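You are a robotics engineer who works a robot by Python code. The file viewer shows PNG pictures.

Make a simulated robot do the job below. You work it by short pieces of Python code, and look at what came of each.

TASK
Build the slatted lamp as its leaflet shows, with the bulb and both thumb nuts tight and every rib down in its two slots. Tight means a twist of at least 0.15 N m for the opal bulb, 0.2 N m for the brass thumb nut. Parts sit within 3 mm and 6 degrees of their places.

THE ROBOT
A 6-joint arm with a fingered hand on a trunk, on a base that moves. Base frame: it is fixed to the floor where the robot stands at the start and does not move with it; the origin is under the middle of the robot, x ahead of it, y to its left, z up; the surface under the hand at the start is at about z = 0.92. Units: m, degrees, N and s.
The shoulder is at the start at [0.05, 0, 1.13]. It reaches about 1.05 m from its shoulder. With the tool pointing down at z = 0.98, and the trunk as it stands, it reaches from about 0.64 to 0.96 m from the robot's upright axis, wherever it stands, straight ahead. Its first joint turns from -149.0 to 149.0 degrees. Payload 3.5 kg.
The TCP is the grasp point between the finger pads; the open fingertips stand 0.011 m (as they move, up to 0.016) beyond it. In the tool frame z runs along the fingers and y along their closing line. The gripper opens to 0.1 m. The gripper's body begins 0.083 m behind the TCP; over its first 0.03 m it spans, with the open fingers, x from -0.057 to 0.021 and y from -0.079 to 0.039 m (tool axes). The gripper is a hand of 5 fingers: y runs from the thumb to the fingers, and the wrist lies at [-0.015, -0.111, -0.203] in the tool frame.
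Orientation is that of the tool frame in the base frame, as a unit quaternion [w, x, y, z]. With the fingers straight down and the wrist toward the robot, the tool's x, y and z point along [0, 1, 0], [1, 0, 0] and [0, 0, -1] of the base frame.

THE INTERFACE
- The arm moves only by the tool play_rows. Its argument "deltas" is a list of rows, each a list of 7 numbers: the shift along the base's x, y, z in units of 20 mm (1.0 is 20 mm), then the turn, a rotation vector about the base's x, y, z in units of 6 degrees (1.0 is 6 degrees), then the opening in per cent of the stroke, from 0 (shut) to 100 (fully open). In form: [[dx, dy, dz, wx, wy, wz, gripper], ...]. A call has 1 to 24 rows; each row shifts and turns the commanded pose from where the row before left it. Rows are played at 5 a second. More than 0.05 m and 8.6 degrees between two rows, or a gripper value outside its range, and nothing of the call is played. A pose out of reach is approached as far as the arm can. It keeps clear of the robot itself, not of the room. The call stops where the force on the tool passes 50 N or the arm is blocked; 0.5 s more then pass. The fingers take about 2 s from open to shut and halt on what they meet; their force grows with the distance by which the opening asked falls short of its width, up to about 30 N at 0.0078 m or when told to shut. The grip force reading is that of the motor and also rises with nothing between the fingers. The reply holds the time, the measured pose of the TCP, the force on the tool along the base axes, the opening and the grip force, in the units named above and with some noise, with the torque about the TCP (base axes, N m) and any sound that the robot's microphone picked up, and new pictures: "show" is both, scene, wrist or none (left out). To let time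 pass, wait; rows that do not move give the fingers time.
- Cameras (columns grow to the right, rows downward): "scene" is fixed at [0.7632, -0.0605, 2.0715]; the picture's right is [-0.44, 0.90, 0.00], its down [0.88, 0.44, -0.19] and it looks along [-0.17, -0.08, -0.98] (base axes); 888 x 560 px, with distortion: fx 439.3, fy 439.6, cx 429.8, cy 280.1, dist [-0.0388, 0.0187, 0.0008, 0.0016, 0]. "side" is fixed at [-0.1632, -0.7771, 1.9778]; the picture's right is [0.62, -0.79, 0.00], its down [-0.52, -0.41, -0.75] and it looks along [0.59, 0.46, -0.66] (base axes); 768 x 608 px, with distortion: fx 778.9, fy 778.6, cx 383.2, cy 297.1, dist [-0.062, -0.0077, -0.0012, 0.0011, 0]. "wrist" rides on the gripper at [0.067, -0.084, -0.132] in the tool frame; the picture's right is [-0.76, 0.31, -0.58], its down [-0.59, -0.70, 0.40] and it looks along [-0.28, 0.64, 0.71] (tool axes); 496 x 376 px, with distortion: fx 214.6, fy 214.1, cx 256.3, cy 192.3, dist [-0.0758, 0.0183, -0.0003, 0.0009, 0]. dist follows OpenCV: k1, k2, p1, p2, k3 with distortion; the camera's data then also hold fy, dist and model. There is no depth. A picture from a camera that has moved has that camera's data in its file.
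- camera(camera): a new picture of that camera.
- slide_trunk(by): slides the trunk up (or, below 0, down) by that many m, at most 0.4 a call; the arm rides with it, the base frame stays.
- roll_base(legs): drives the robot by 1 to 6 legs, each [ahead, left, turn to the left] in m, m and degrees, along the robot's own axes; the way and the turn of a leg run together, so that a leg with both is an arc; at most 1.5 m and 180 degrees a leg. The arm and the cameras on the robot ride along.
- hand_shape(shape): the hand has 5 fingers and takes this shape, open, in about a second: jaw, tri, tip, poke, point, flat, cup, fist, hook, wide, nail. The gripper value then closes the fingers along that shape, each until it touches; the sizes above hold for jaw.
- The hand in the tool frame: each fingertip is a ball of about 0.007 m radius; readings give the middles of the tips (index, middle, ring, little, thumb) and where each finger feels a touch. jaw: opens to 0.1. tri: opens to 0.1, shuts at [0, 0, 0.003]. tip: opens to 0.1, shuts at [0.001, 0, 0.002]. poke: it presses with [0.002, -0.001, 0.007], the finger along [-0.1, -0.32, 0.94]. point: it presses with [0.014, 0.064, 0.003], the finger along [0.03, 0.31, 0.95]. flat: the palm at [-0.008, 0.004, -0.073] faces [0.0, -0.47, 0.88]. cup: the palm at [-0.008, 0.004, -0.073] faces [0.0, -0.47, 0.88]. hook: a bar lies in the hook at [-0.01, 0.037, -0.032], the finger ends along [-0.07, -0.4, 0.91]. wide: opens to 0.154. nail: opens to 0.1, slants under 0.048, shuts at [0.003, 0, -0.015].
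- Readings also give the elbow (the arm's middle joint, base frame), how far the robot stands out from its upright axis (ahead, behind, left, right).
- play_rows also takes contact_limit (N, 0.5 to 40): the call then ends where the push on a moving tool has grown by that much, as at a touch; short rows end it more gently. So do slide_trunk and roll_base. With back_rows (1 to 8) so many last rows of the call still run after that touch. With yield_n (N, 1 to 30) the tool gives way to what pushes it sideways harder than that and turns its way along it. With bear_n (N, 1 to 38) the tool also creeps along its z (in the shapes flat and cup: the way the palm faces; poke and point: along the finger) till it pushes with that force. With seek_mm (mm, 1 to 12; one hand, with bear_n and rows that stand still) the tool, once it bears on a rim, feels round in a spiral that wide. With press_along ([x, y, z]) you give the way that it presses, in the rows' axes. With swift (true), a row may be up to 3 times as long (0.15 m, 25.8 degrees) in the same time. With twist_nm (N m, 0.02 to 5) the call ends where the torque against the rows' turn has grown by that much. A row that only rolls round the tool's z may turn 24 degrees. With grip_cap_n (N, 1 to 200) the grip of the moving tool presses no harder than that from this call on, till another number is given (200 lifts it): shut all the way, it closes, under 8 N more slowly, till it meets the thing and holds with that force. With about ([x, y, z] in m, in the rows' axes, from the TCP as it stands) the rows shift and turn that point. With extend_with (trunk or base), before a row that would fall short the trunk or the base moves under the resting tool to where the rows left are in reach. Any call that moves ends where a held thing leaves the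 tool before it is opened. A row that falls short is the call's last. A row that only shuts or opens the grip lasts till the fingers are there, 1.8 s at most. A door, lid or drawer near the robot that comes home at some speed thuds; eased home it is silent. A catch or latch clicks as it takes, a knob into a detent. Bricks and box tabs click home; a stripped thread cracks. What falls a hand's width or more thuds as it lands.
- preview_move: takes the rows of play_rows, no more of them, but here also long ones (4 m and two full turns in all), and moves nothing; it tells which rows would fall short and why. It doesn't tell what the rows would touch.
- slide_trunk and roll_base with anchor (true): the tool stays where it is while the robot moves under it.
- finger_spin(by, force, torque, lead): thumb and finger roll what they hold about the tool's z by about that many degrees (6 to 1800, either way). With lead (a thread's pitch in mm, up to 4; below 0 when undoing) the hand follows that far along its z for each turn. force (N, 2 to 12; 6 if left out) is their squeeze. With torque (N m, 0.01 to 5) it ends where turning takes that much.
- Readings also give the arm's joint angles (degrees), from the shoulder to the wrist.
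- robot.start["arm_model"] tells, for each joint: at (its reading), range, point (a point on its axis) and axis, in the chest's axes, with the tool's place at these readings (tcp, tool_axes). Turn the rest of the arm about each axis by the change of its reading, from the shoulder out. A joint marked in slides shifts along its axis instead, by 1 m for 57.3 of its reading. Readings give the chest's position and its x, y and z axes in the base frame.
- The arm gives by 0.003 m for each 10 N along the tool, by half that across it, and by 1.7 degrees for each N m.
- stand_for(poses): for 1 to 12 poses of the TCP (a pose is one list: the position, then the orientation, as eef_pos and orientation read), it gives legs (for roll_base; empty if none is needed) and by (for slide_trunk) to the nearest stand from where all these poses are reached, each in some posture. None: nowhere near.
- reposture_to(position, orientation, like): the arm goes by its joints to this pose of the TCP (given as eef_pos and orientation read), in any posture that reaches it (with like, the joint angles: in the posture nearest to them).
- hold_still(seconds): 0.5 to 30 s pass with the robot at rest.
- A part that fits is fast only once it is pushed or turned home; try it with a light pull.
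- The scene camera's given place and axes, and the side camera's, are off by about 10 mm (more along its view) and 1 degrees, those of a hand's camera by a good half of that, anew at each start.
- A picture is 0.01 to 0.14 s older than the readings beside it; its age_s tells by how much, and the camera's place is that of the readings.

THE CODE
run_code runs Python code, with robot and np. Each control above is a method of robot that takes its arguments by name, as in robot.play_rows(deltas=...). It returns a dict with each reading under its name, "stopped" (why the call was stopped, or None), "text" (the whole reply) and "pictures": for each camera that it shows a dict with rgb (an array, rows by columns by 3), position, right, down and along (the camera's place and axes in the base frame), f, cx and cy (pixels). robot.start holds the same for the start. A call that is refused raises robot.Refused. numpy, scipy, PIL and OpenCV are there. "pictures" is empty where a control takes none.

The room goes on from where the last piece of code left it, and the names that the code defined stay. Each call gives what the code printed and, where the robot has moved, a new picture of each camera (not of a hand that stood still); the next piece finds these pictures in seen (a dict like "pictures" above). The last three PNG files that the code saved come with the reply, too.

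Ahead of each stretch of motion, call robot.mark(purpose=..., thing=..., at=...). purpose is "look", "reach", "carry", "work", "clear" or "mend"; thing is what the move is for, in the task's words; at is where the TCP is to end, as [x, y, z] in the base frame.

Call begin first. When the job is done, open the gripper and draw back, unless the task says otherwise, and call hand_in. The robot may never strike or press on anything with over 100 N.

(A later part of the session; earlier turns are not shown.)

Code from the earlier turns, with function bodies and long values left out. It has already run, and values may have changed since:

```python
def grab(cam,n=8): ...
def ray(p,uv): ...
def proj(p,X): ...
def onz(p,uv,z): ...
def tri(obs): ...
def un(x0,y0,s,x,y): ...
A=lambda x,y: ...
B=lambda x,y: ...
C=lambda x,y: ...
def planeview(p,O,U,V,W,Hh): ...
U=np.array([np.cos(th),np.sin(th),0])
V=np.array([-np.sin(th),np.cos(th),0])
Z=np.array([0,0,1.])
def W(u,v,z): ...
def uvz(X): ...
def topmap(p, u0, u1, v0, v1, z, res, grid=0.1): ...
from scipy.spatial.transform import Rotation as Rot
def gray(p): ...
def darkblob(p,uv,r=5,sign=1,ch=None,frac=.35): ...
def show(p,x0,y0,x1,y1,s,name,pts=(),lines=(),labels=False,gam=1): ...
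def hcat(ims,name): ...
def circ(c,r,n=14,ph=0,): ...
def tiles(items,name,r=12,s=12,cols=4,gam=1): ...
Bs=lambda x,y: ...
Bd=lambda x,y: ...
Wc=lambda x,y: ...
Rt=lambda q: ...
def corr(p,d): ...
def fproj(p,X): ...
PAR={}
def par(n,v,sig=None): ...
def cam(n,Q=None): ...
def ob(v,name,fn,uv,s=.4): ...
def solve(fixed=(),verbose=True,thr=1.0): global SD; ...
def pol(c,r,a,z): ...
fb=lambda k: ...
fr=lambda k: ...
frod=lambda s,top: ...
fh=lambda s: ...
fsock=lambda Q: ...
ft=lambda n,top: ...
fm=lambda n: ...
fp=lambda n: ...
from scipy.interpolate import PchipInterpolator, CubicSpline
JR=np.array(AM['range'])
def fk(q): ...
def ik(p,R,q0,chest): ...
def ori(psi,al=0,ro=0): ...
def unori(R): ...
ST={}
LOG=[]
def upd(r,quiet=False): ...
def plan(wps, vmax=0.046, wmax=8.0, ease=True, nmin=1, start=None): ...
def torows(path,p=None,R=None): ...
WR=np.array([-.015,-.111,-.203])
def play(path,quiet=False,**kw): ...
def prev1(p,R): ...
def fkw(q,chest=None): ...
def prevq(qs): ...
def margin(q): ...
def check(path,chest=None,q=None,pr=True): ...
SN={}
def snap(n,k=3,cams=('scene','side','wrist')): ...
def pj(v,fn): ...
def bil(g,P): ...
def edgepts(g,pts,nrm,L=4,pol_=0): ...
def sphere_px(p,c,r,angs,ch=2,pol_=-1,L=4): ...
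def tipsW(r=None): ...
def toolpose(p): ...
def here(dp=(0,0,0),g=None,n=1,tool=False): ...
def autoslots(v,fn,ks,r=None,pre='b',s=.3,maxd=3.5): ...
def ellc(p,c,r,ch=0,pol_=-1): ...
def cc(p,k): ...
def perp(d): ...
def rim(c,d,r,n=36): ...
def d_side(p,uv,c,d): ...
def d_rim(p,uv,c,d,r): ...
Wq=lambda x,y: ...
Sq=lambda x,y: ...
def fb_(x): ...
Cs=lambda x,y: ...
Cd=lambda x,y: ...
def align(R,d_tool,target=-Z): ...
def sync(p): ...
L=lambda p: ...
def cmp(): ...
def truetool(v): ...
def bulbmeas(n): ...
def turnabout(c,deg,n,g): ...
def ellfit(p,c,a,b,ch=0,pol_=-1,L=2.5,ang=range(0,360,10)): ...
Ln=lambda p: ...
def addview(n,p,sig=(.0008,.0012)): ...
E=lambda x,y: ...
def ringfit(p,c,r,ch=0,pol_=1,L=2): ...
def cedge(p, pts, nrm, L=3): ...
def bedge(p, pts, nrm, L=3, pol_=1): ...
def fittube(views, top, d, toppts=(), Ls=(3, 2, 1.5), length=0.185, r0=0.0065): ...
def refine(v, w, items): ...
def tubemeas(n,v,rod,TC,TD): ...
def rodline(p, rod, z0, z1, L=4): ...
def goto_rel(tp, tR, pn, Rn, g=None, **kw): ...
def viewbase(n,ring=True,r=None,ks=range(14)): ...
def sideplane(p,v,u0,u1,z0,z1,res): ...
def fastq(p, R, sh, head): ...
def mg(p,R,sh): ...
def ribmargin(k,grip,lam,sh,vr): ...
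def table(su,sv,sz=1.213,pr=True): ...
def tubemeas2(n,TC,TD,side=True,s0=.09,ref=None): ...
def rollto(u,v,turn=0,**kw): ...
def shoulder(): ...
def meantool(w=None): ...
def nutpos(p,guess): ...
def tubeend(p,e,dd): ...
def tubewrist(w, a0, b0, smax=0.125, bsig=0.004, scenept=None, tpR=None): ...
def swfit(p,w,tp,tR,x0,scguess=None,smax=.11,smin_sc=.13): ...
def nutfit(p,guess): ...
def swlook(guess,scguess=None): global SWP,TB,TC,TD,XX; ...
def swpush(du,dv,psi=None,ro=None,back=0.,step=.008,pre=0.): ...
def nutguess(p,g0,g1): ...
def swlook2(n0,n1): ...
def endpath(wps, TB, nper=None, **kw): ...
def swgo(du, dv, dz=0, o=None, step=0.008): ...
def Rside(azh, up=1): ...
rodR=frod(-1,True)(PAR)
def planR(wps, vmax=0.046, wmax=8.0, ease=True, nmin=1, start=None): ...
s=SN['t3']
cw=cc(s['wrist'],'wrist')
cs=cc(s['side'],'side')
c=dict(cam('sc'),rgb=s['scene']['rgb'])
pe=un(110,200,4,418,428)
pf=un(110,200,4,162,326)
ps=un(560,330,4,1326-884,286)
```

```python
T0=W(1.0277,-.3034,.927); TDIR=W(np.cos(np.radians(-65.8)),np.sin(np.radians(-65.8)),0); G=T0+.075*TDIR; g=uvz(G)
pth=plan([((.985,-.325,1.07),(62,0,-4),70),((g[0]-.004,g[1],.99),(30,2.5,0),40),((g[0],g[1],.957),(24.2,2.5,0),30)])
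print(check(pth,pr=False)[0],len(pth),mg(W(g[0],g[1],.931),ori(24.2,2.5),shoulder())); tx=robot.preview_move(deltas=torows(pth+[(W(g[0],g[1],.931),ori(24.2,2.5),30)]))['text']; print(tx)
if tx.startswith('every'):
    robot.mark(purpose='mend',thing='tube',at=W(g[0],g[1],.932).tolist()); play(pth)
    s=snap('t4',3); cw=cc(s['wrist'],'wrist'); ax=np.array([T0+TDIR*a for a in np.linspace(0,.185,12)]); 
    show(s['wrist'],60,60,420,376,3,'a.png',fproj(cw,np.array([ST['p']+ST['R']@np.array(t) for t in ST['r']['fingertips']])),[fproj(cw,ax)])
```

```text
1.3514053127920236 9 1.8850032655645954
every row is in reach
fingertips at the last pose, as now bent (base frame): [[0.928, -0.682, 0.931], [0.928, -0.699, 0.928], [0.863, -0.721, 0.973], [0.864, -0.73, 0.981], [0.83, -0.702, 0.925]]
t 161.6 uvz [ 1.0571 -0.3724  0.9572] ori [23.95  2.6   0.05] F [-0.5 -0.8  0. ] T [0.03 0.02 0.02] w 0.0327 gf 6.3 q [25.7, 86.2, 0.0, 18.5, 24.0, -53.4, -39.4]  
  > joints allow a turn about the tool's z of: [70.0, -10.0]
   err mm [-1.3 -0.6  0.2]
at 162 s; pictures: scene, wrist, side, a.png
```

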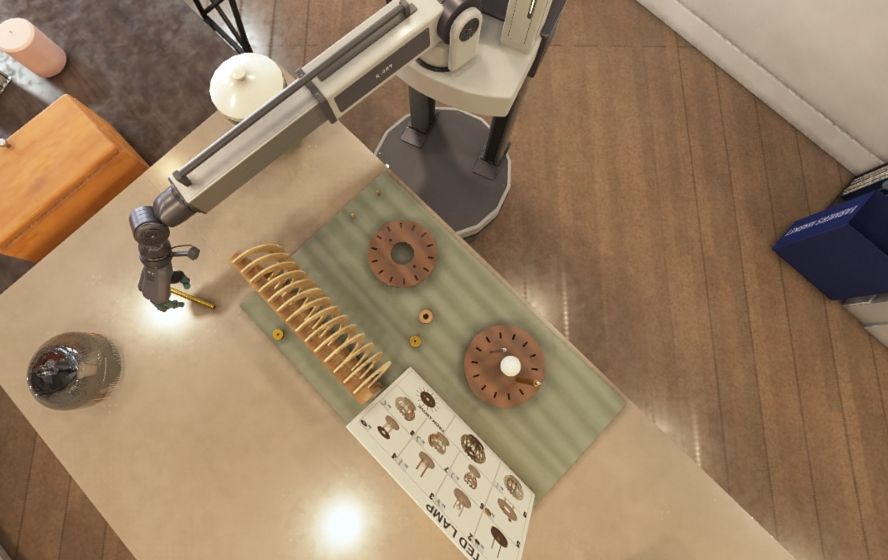

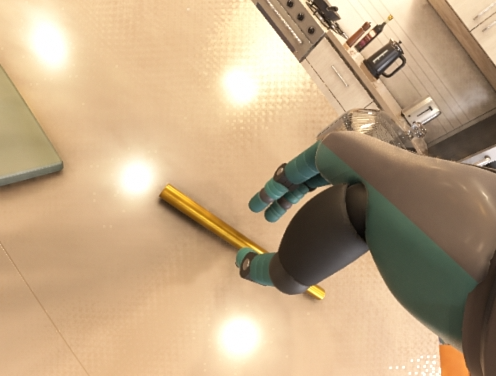

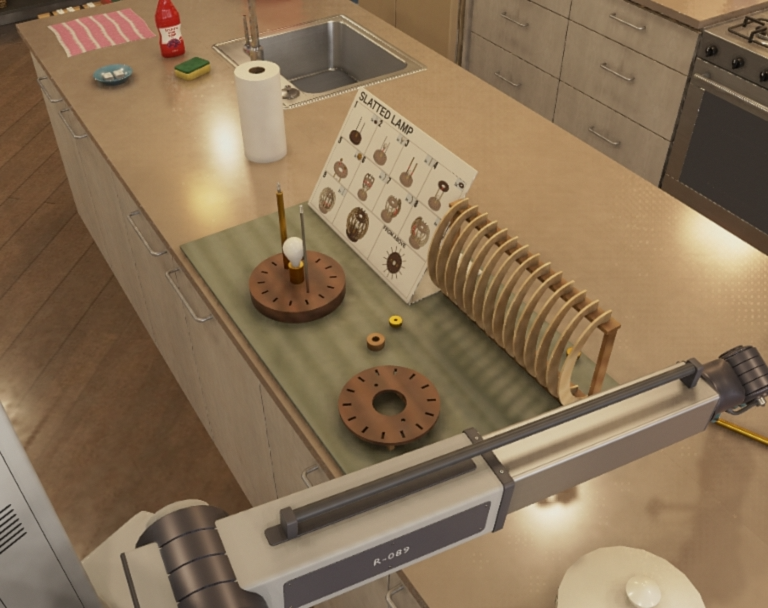

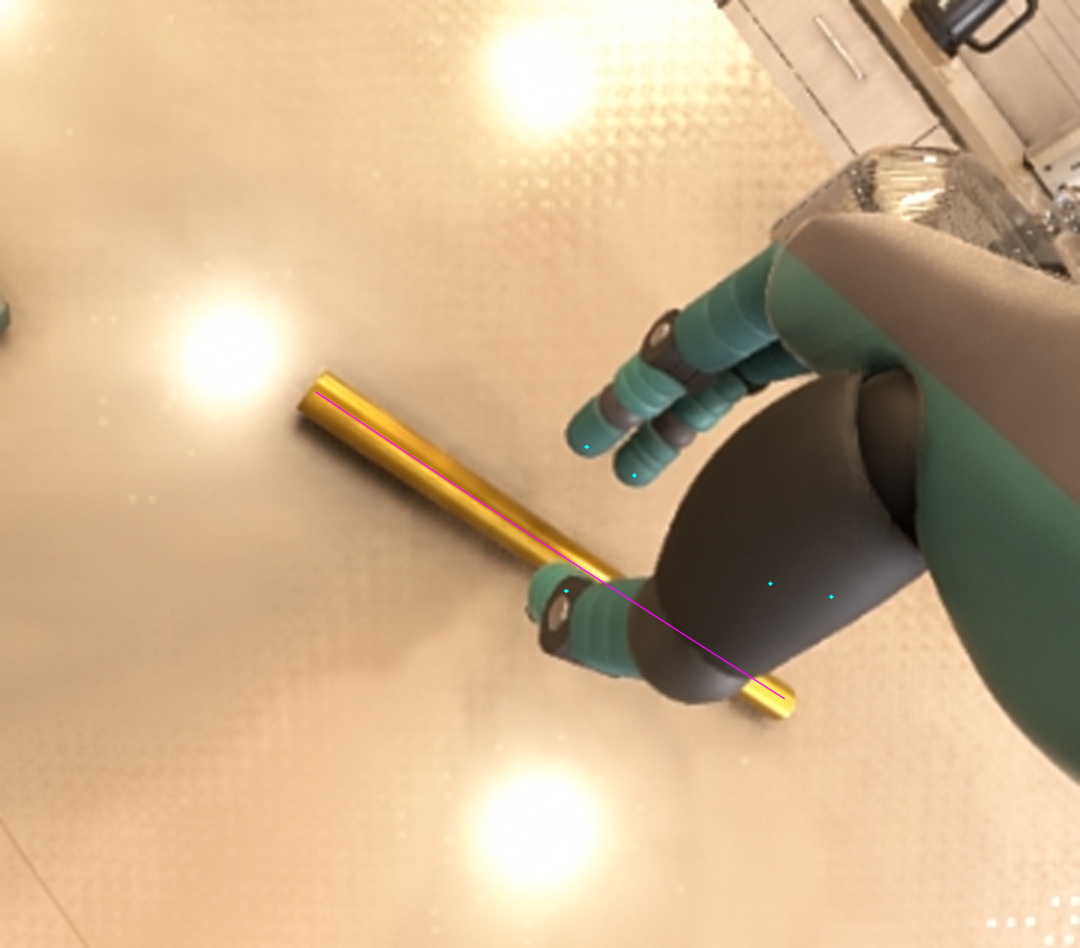

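```python
pth=[(W(g[0],g[1],z),ori(24.2,2.5),28) for z in(.945,.938,.935,.933,.931,.929)]
r=play(pth,contact_limit=2.5)
r=play(here(g=0,n=3),grip_cap_n=10); print(np.round(np.array(r['fingertips'])*1e3,1).tolist())
```

```text
t 163.6 uvz [ 1.0586 -0.3728  0.9333] ori [24.03  2.6   0.05] F [-0.1 -0.   1. ] T [-0.01 -0.01  0.  ] w 0.0288 gf 0.0 q [25.7, 84.5, 0.0, 18.6, 24.5, -51.8, -40.5] STOP: stopped in row 6: the force on the tool changed by as much as was asked; the commanded pose now lies on the row's line, as far along as the tool got
  > touch: [-, -, -, -, [0.0043, -0.0236, 0.0122]]
  > joints allow a turn about the tool's z of: [70.0, 0.0]
  > stopped in row 6: the force on the tool changed by as much as was asked; the commanded pose now lies on the row's line, as far along as the tool got
   err mm [ 0.2 -0.9  4.3]
t 165.5 uvz [ 1.0575 -0.3717  0.9344] ori [24.19  2.68 -0.04] F [-0.   1.   2.5] T [0.02 0.03 0.02] w 0.0111 gf 10.4 q [25.7, 84.6, 0.0, 18.6, 24.6, -51.8, -40.5]  
  > mean force: [0.13, 0.06, 0.71]
  > touch: [[0.0081, 0.0068, 0.0055], [-0.0087, 0.0072, 0.0049], -, -, [-0.0002, -0.0042, 0.004]]
  > joints allow a turn about the tool's z of: [70.0, 0.0]
   err mm [-1.1  1.   1.1]
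[[7.8, 11.8, 2.6], [-9.2, 10.6, 2.8], [-22.9, -17.8, -47.4], [-31.9, -17.0, -56.0], [-0.8, -9.1, 1.6]]
at 166 s; pictures: scene, wrist, side
```

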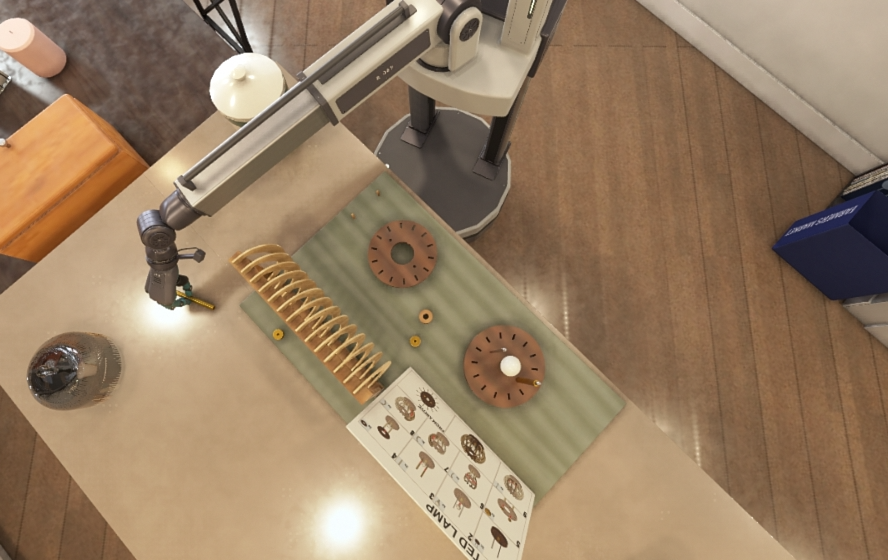

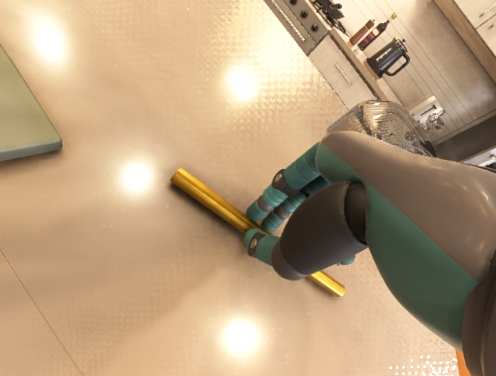

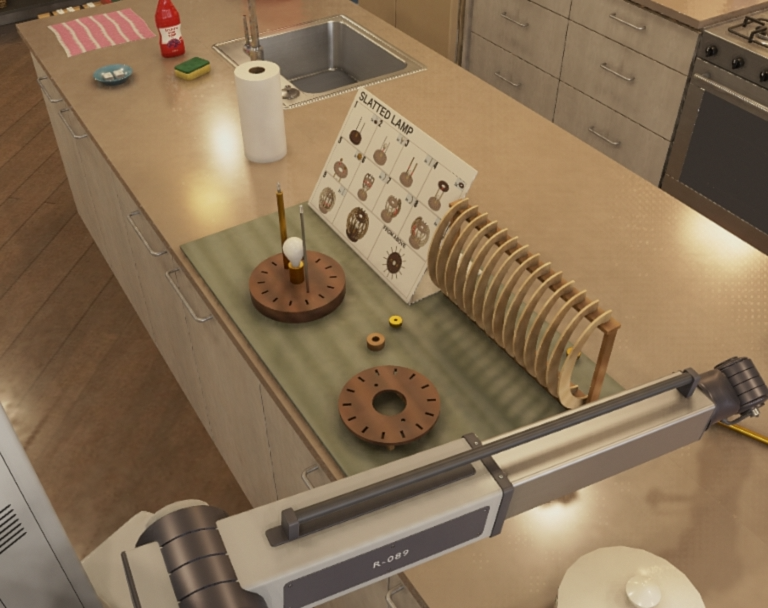

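```python
r=play(here(g=17,n=2)); 
r=play(here(g=17,n=4),bear_n=4); print(np.round(np.array(r['fingertips'])*1e3,1).tolist())
```

```text
t 167.1 uvz [ 1.0588 -0.3716  0.933 ] ori [24.19  2.6   0.04] F [ 0.4 -0.7  0.8] T [ 0.03  0.01 -0.03] w 0.0151 gf 0.1 q [25.7, 84.5, 0.0, 18.6, 24.6, -51.8, -40.5]  
  > mean force: [0.25, 0.01, 1.31]
  > touch: [[0.0077, 0.0072, 0.0058], -, -, -, -]
  > joints allow a turn about the tool's z of: [70.0, 0.0]
   err mm [ 0.1  1.1 -0.3]
t 168.4 uvz [ 1.0586 -0.3715  0.9318] ori [24.19  2.6   0.04] F [-0.5 -0.6  2.2] T [-0.03  0.05  0.  ] w 0.0192 gf 4.6 q [25.6, 84.4, 0.0, 18.7, 24.6, -51.6, -40.5]  
  > mean force: [-0.09, -0.04, 1.19]
  > touch: [-, [-0.0088, 0.0081, 0.0048], -, -, [0.0016, -0.0059, 0.0057]]
  > joints allow a turn about the tool's z of: [70.0, 0.0]
   err mm [-0.   1.3 -1.5]
[[8.5, 16.5, 2.9], [-8.8, 14.3, 3.4], [-23.4, -19.0, -44.8], [-32.3, -16.6, -53.0], [-0.1, -10.6, 1.1]]
at 168 s; pictures: scene, wrist, side
```

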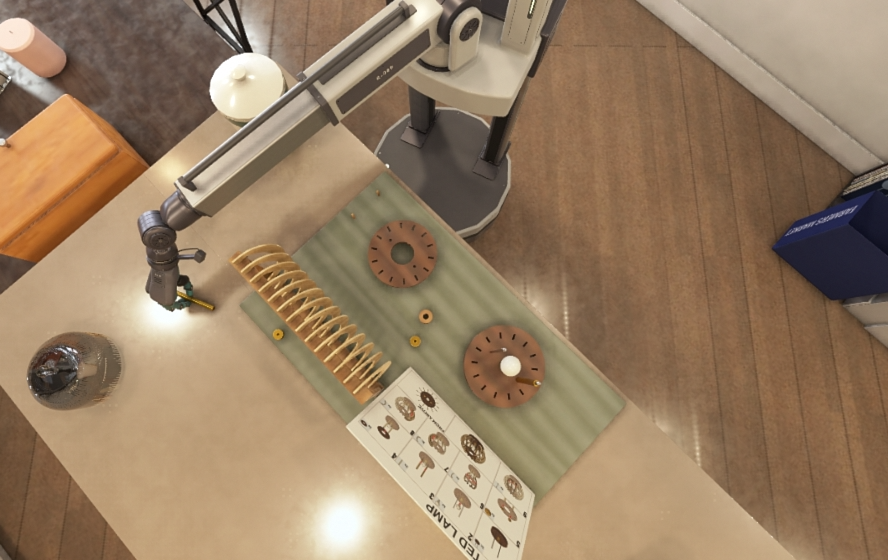

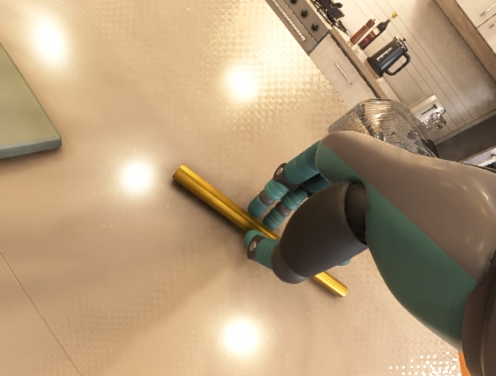

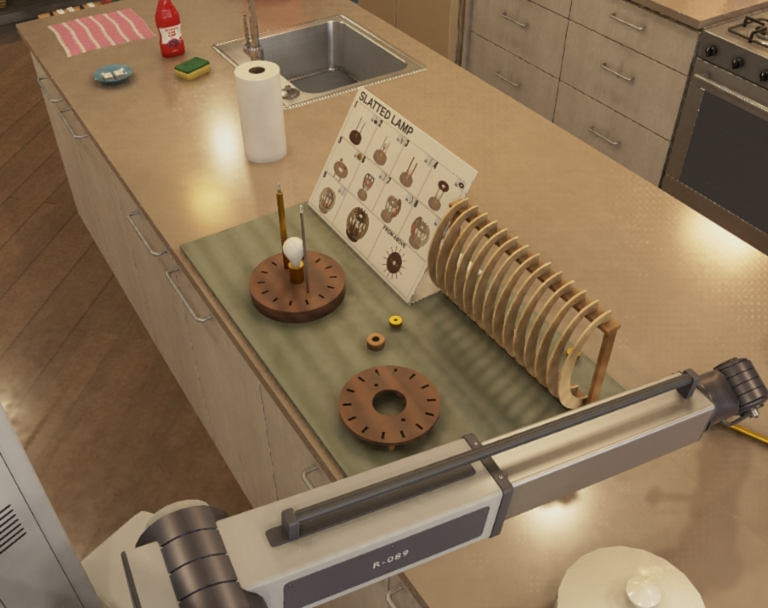

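```python
ST['cp']=ST['p'].copy()
r=play(here((0,0,-.0023),g=21,n=2)+[(ST['cp']-Z*.0023,ST['cR'],21)]); print(np.round(np.array(r['fingertips'])*1e3,1).tolist())
r=play(here(g=0,n=3),grip_cap_n=10); print(np.round(np.array(r['fingertips'])*1e3,1).tolist())
```

```text
t 169.5 uvz [ 1.0583 -0.3714  0.9314] ori [24.1   2.67 -0.04] F [1.2 0.6 4.8] T [-0.01  0.05 -0.02] w 0.0186 gf 0.1 q [25.6, 84.3, 0.0, 18.7, 24.6, -51.6, -40.5]  
  > touch: [[0.009, 0.0095, 0.0048], [-0.0086, 0.0084, 0.0049], -, -, [0.0024, -0.0092, 0.0086]]
  > joints allow a turn about the tool's z of: [70.0, 0.0]
   err mm [-0.3  0.1  1.9]
[[8.7, 14.8, 2.8], [-9.7, 16.2, 3.4], [-23.0, -16.2, -43.6], [-32.3, -16.6, -53.0], [-0.1, -10.6, 1.1]]
t 170.6 uvz [ 1.0573 -0.3717  0.9303] ori [24.1   2.67 -0.04] F [ 0.1 -0.2  6.1] T [-0.01 -0.    0.01] w 0.0144 gf 5.0 q [25.7, 84.3, 0.0, 18.7, 24.6, -51.6, -40.5]  
  > mean force: [-0.14, -0.19, 5.37]
  > touch: [[0.008, 0.0103, 0.0044], [-0.0101, 0.011, 0.0057], -, -, [0.0018, -0.0065, 0.0057]]
  > joints allow a turn about the tool's z of: [70.0, 0.0]
   err mm [-1.3 -0.2  0.8]
[[7.9, 16.1, 2.7], [-9.0, 14.9, 3.1], [-22.3, -18.7, -47.2], [-32.8, -17.8, -55.3], [0.1, -8.8, 1.4]]
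at 171 s; pictures: scene, wrist, side
```

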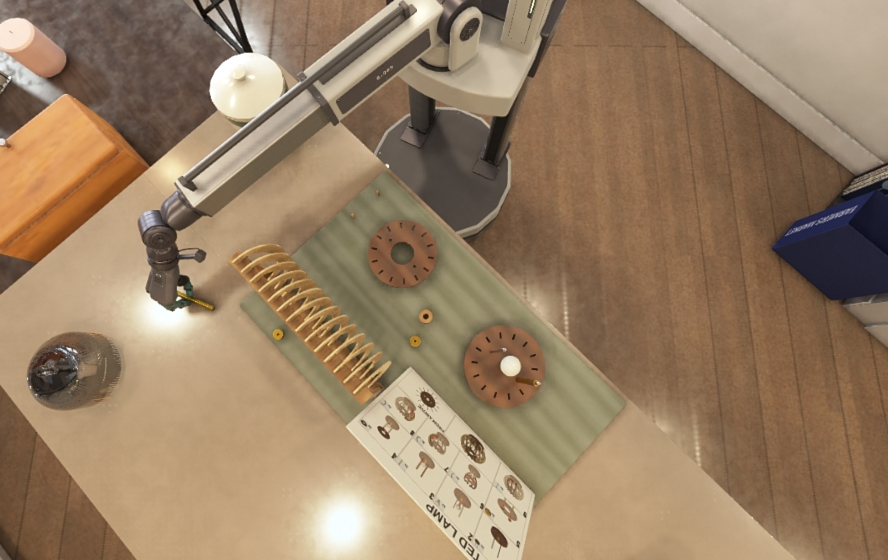

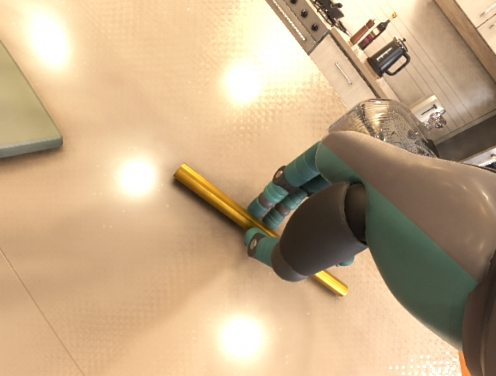

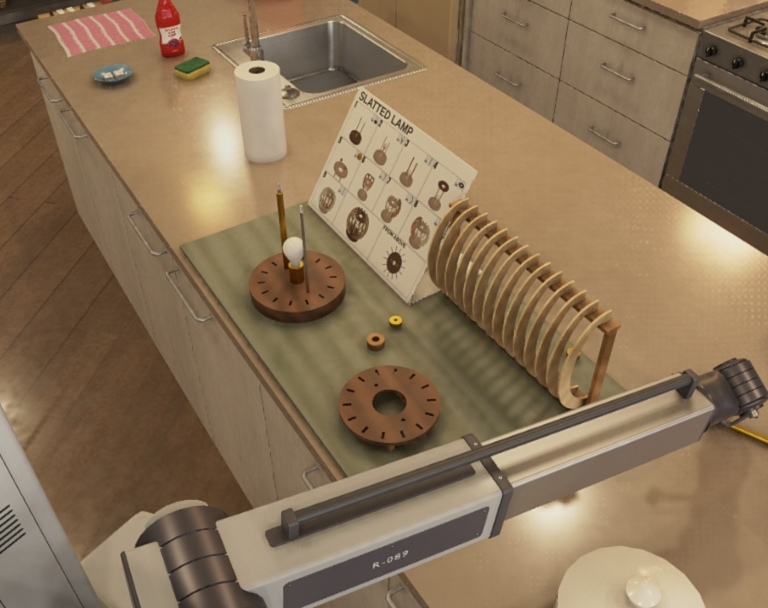

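```python
r=play(here(g=0,n=2)+here((0,0,.003),g=0,n=1)+[(ST['cp']+Z*.008,ST['cR'],0),(ST['cp']+Z*.014,ST['cR'],0)]); print(np.round(np.array(r['fingertips'])*1e3,1).tolist())
w=grab('wrist',2); cw=cc(w,'wrist'); tp,tR=toolpose(w)
ax=np.array([tp+tR@np.array([a,.002,.004]) for a in np.linspace(.075,-.11,12)])
show(w,150,140,380,320,5,'a.png',[],[fproj(cw,ax)]);
```

```text
t 172.5 uvz [ 1.0572 -0.372   0.9423] ori [24.2   2.61  0.21] F [ 1.5 -0.3  1.2] T [ 0.01 -0.04 -0.01] w 0.0024 gf 0.1 q [25.7, 85.2, 0.0, 18.6, 24.4, -52.4, -40.1] STOP: stopped in row 5: the held thing left the tool; the commanded pose is now the measured one
  > touch: [-, [-0.0092, 0.0071, 0.0094], -, -, -]
  > joints allow a turn about the tool's z of: [70.0, 0.0]
  > stopped in row 5: the held thing left the tool; the commanded pose is now the measured one
   err mm [-1.4 -0.5 -1.2]
[[8.9, 11.5, 2.7], [-9.3, 9.2, 3.9], [-23.7, -16.3, -41.2], [-33.2, -15.4, -49.2], [-0.2, -7.4, 3.0]]
at 173 s; pictures: scene, wrist, side, a.png
```

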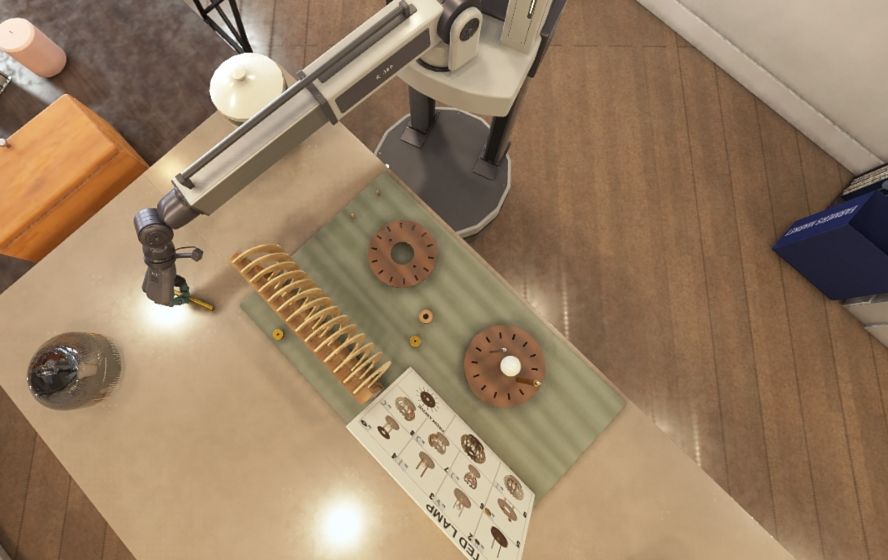

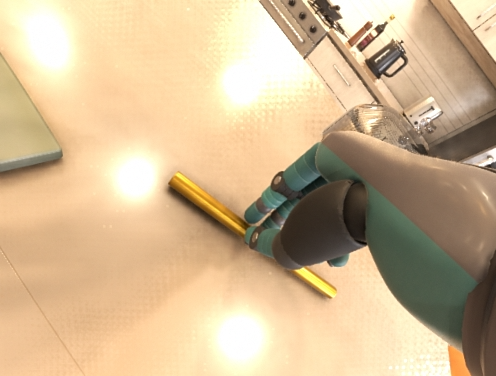

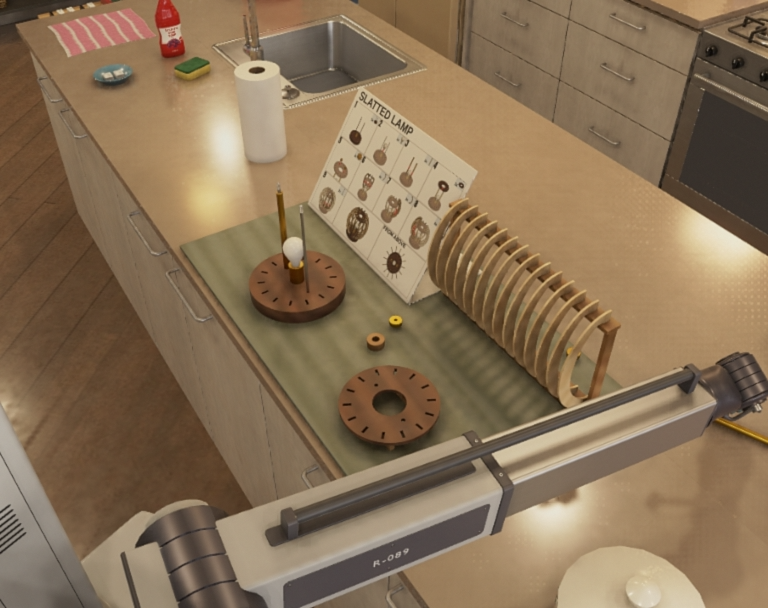

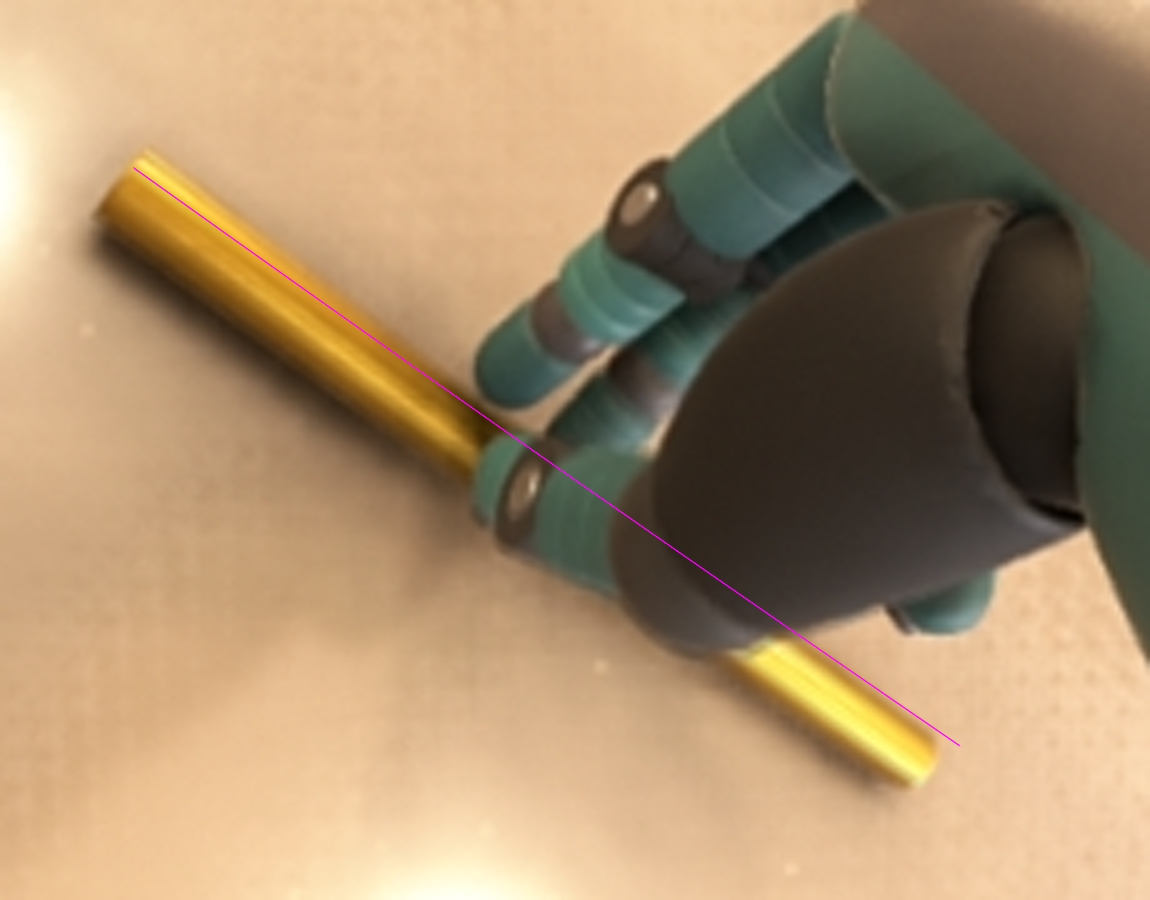

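```python
robot.mark(purpose='mend',thing='tube',at=(ST['p']+Z*.02).tolist())
play([(ST['cp']+Z*.012,ST['cR'],10),(ST['cp']+Z*.02,ST['cR'],20)],quiet=True)
r=upd(robot.hand_shape(shape='nail')); ST['g']=100; print(np.round(np.array(r['fingertips'])*1e3,1).tolist())
w=grab('wrist',3); cw=cc(w,'wrist'); p=grab('scene',4); SN['t5']={'wrist':w,'scene':p}
ax=np.array([T0+TDIR*a for a in np.linspace(0,.185,12)])
hcat([show(w,130,140,380,330,4,None,[],[fproj(cw,ax)]),show(p,140,260,230,330,8,None,[],[fproj(cam('sc'),ax)])],'a.png')
for s_ in(.08,.088):
  for al,ro in((0,0),(0,-5),(2,-5),(0,-8)):
    G=T0+s_*TDIR; print(s_,al,ro,round(mg(W(*uvz(G)[:2],.922),ori(24.2,al,ro),shoulder()),1),round(mg(W(*uvz(G)[:2],.96),ori(24.2,al,ro),shoulder()),1))
```

```text
t 174.8 uvz [ 1.0577 -0.3717  0.9626] ori [24.2   2.61  0.21] F [-0.3 -0.2  0. ] T [ 0.05 -0.02  0.  ] w 0.0994 gf 0.1 q [25.7, 86.6, 0.0, 18.5, 23.9, -53.6, -39.4]  
[[1.6, 54.8, 0.2], [-8.8, -9.7, -28.8], [-23.7, -16.3, -41.2], [-33.2, -15.4, -49.2], [0.1, -56.6, 2.8]]
0.08 0 0 -1.0 -0.2
0.08 0 -5 1.5 2.4
0.08 2 -5 3.1 4.0
0.08 0 -8 3.0 3.9
0.088 0 0 -2.2 -1.4
0.088 0 -5 0.4 1.2
0.088 2 -5 1.9 2.8
0.088 0 -8 1.9 2.8
at 175 s; pictures: scene, wrist, side, a.png
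```

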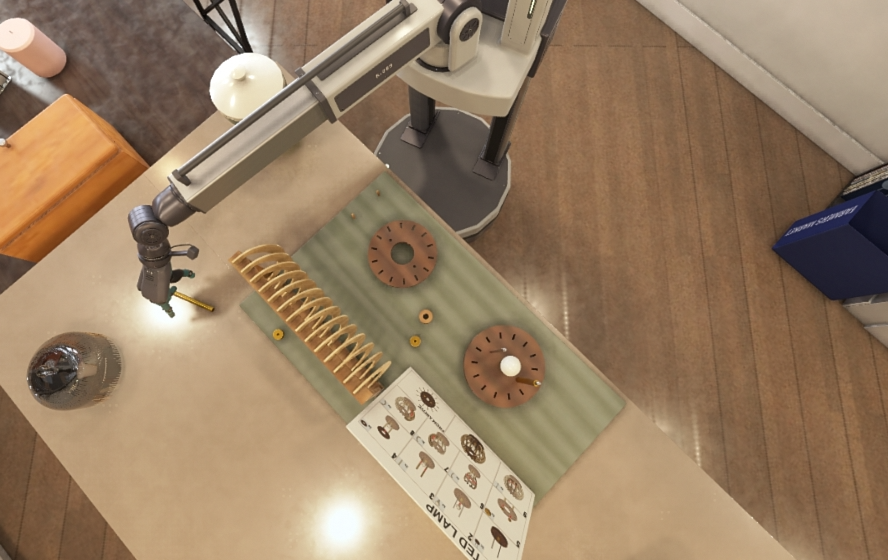

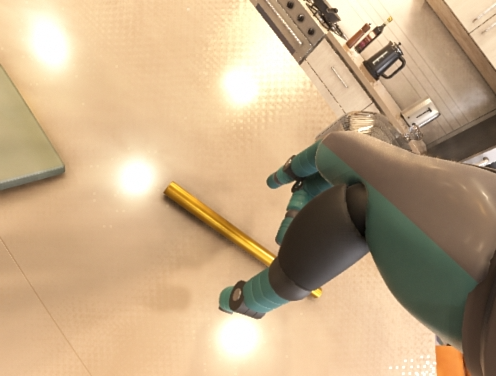

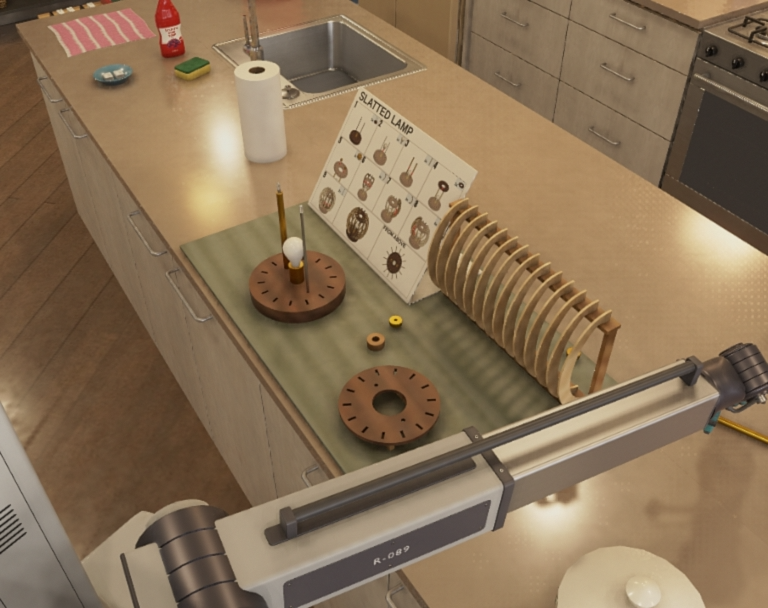

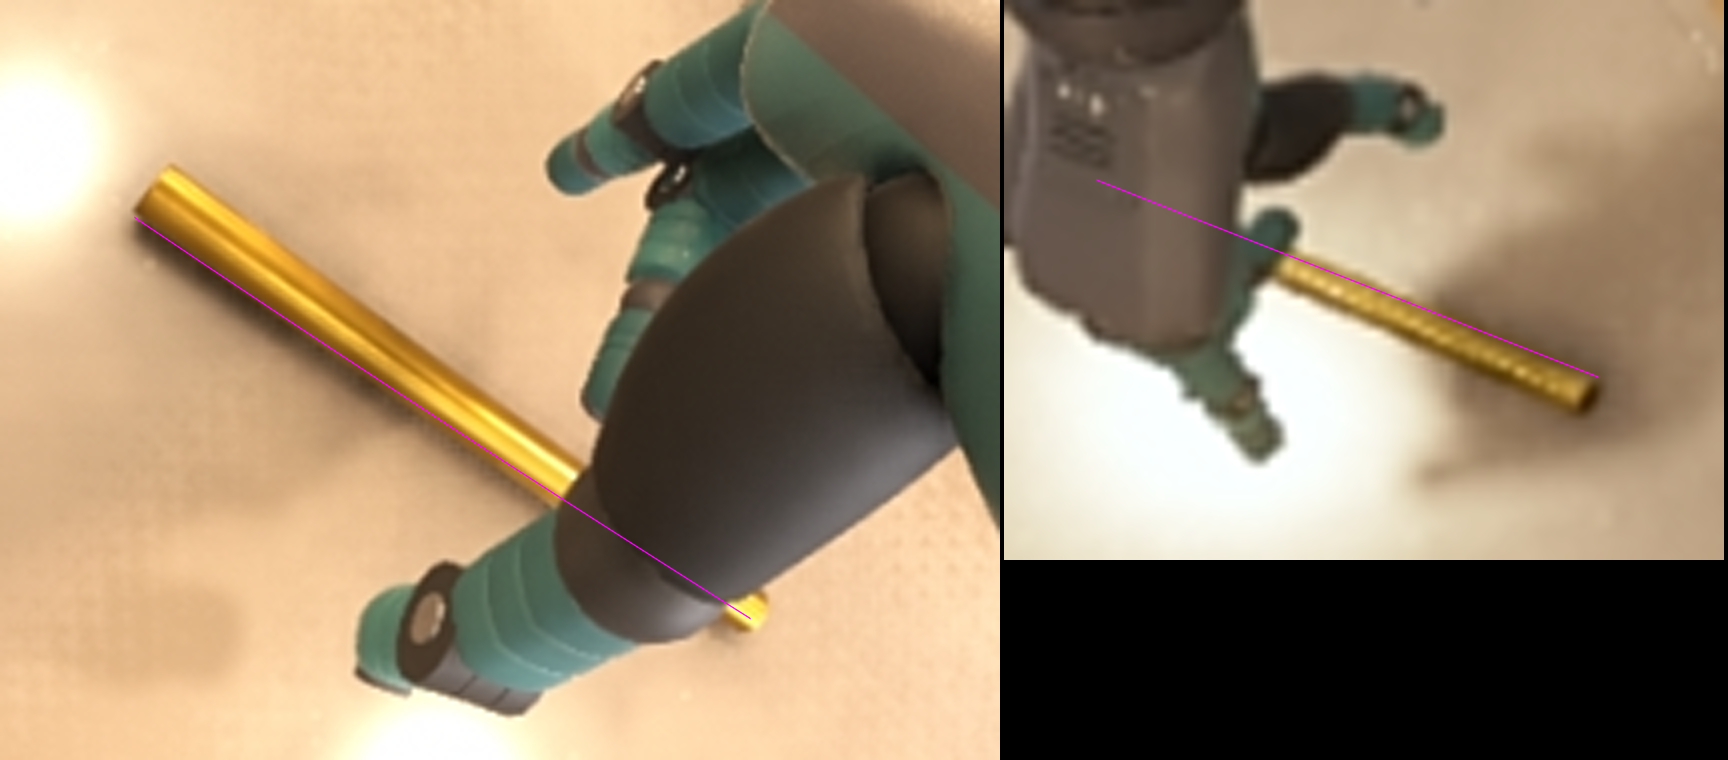

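```python
A_=onz(cw,un(130,140,4,155,190),.927); B_=onz(cw,un(130,140,4,758,612),.927); print(uvz(A_),uvz(B_),np.linalg.norm(A_-B_),uvz(onz(cam('sc'),un(140,260,8,1587-1004,396),.927)))
T0=A_; TDIR=(B_-A_)/np.linalg.norm(B_-A_); ps=np.degrees(np.arctan2(TDIR@V,TDIR@U))+90; print(ps)
G=T0+.086*TDIR; g=uvz(G); R=ori(ps,0,-8); print(g,mg(W(g[0],g[1],.922),R,shoulder()))
pth=planR([(W(g[0],g[1],.927)-R[:,2]*.022,R,23)],nmin=4); pth+=[pth[-1]]*2
print(robot.preview_move(deltas=torows(pth))['text'])
```

```text
[ 1.035 -0.3    0.927] [ 1.1073 -0.4736  0.927 ] 0.18802870698766194 [ 1.0343 -0.3011  0.927 ]
22.63785589328492
[ 1.0681 -0.3794  0.927 ] 1.1142458329914184
every row is in reach
fingertips at the last pose, as now bent (base frame): [[0.942, -0.699, 0.948], [0.877, -0.708, 0.978], [0.871, -0.722, 0.992], [0.872, -0.73, 1.002], [0.83, -0.707, 0.945]]
at 175 s; pictures: scene, wrist, side
```

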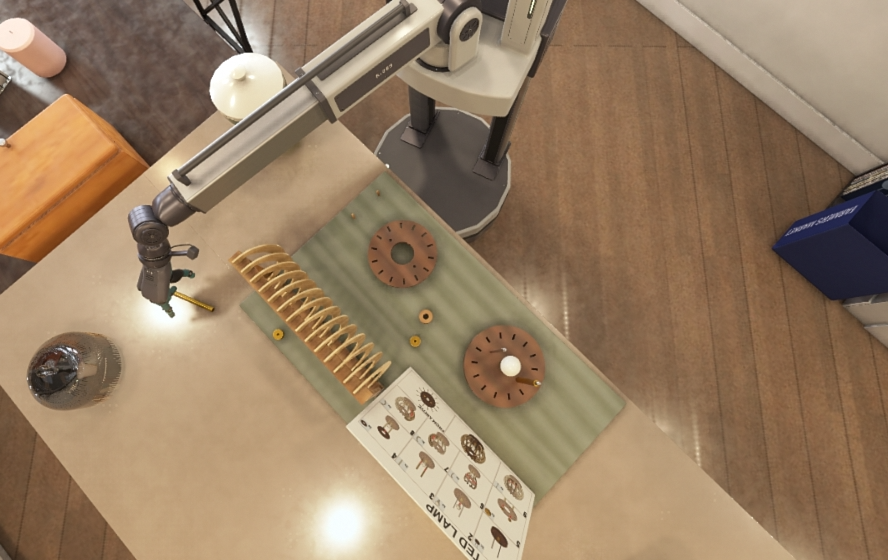

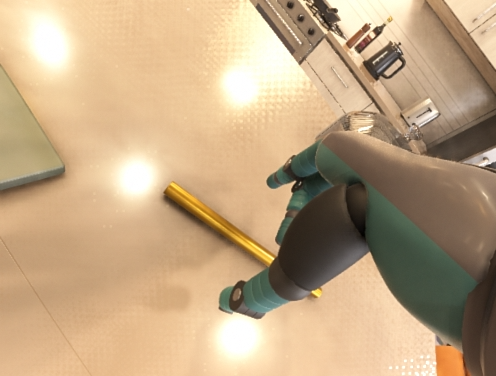

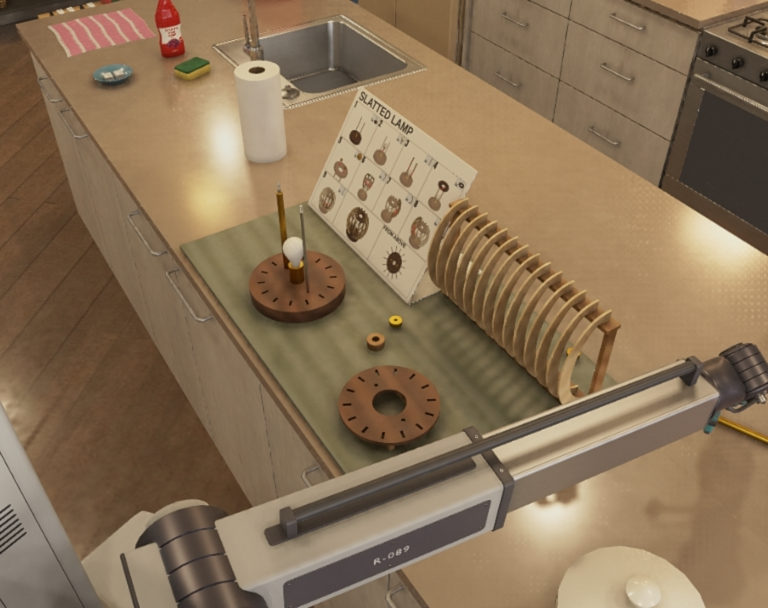

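```python
R=ori(ps,0,-10); pth=planR([(W(g[0],g[1],.927)-R[:,2]*.020,R,23)],nmin=4); pth+=[pth[-1]]*2
robot.mark(purpose='mend',thing='tube',at=W(g[0],g[1],.92).tolist())
r=play(pth); FT=np.array(r['fingertips']); print(np.round(FT*1e3,1).tolist())
w=grab('wrist',2); cw=cc(w,'wrist'); ax=np.array([T0+TDIR*a for a in np.linspace(0,.188,12)]); tp,tR=toolpose(w)
show(w,150,150,350,310,6,'a.png',fproj(cw,tp+FT@tR.T),[fproj(cw,ax)]); print((ST['R'].T@(G-ST['p'])*1e3).round(1))
```

```text
t 176.5 uvz [ 1.067  -0.376   0.9466] ori [ 22.56   0.16 -10.39] F [ 0.1  0.6 -0.5] T [ 0.03 -0.01  0.  ] w 0.0276 gf 0.3 q [23.1, 85.8, 0.0, 18.5, 11.0, -48.8, -34.7]  
  > mean force: [0.26, -0.05, 0.3]
  > joints allow a turn about the tool's z of: [70.0, -10.0]
   err mm [ 0.3  0.2 -0.1]
[[2.7, 20.2, -12.7], [-8.9, -12.6, -32.1], [-23.7, -16.3, -41.2], [-33.2, -15.4, -49.2], [1.8, -21.9, -15.4]]
[ 0.  -0.4 19.9]
at 177 s; pictures: scene, wrist, side, a.png
```

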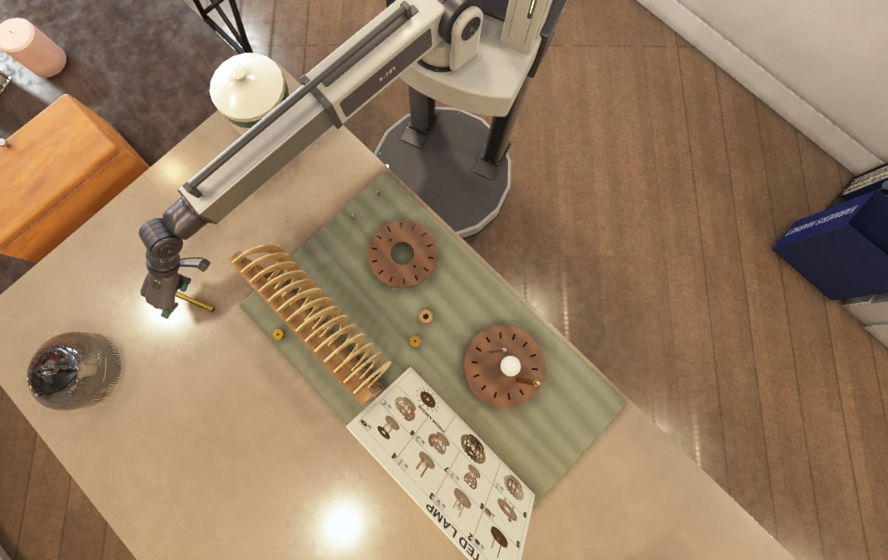

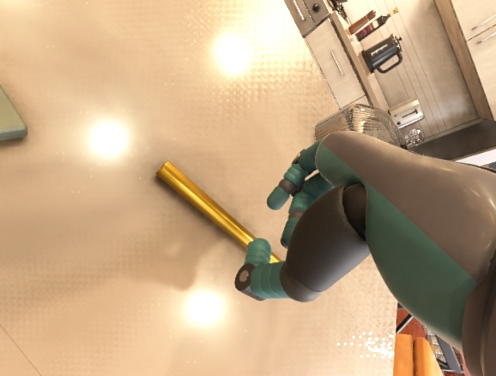

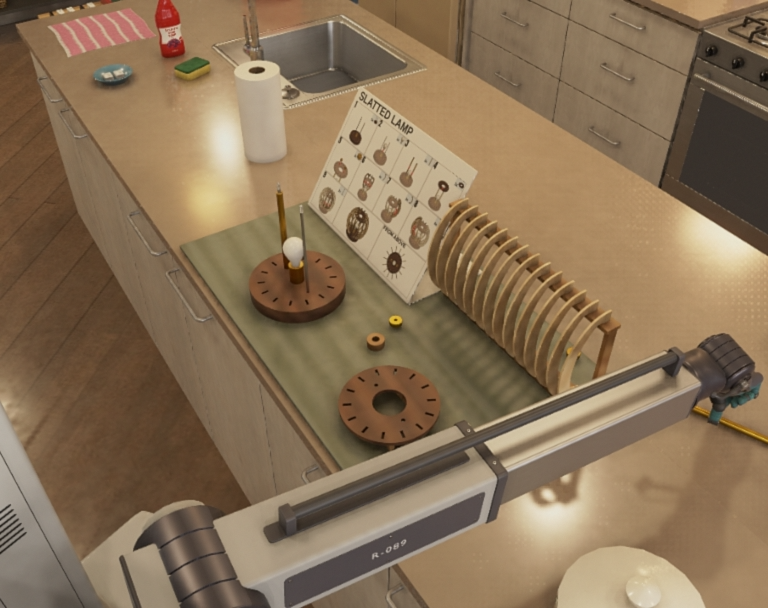

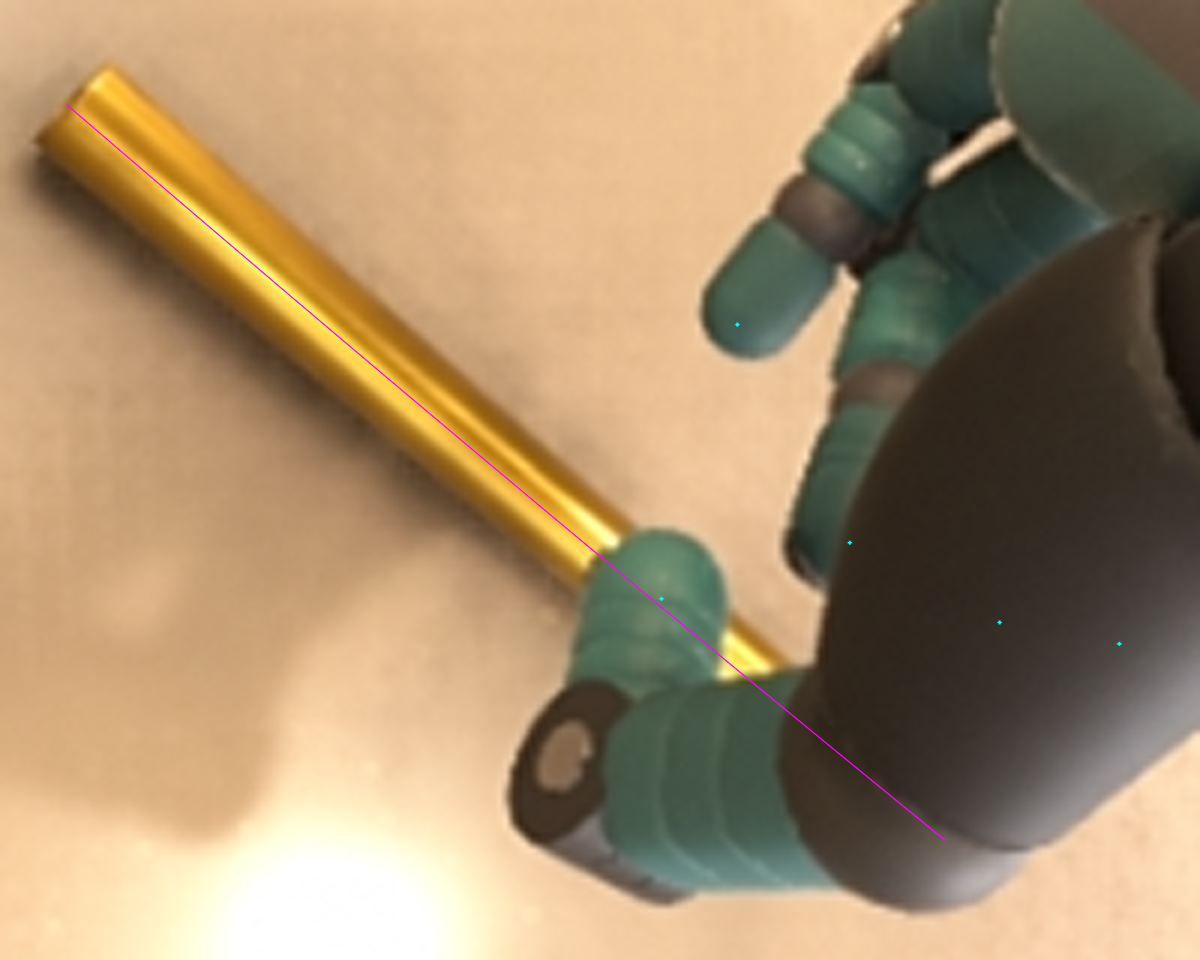

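```python
R=ST['cR']; tgt=T0+.087*TDIR+Z*.006-R@np.array([.0023,-.0005,-.014]); print(uvz(tgt),mg(tgt+R[:,2]*.006,R,shoulder()))
pth=planR([(tgt,R,23)],vmax=.012)
r=play(pth,contact_limit=4,quiet=False)
r=play(here(n=8),bear_n=3); print(np.round(np.array(r['fingertips'])*1e3,1).tolist())
```

```text
[ 1.0707 -0.3845  0.9196] 0.7599515309833471
t 178.2 uvz [ 1.0704 -0.3843  0.9191] ori [ 22.57   0.08 -10.31] F [-0.9  0.8  0.3] T [ 0.01  0.03 -0.01] w 0.023 gf 0.1 q [23.7, 83.9, 0.0, 18.9, 11.8, -47.0, -35.9]  
  > joints allow a turn about the tool's z of: [60.0, 0.0]
   err mm [-0.3  0.1 -0.5]
t 180.0 uvz [ 1.0717 -0.3847  0.9153] ori [ 22.56   0.25 -10.32] F [0.6 1.3 2.6] T [ 0.03 -0.06 -0.01] w 0.023 gf 0.0 q [23.8, 83.5, 0.0, 18.9, 12.0, -46.6, -36.2]  
  > mean force: [0.33, 0.14, 1.24]
  > touch: [[0.0058, 0.0183, -0.0062], -, -, -, -]
  > joints allow a turn about the tool's z of: [60.0, 0.0]
   err mm [ 1.  -0.3 -4.3]
[[2.7, 19.1, -14.1], [-8.9, -12.6, -32.1], [-23.7, -16.3, -41.2], [-33.2, -15.4, -49.2], [2.5, -19.8, -14.1]]
at 180 s; pictures: scene, wrist, side
```

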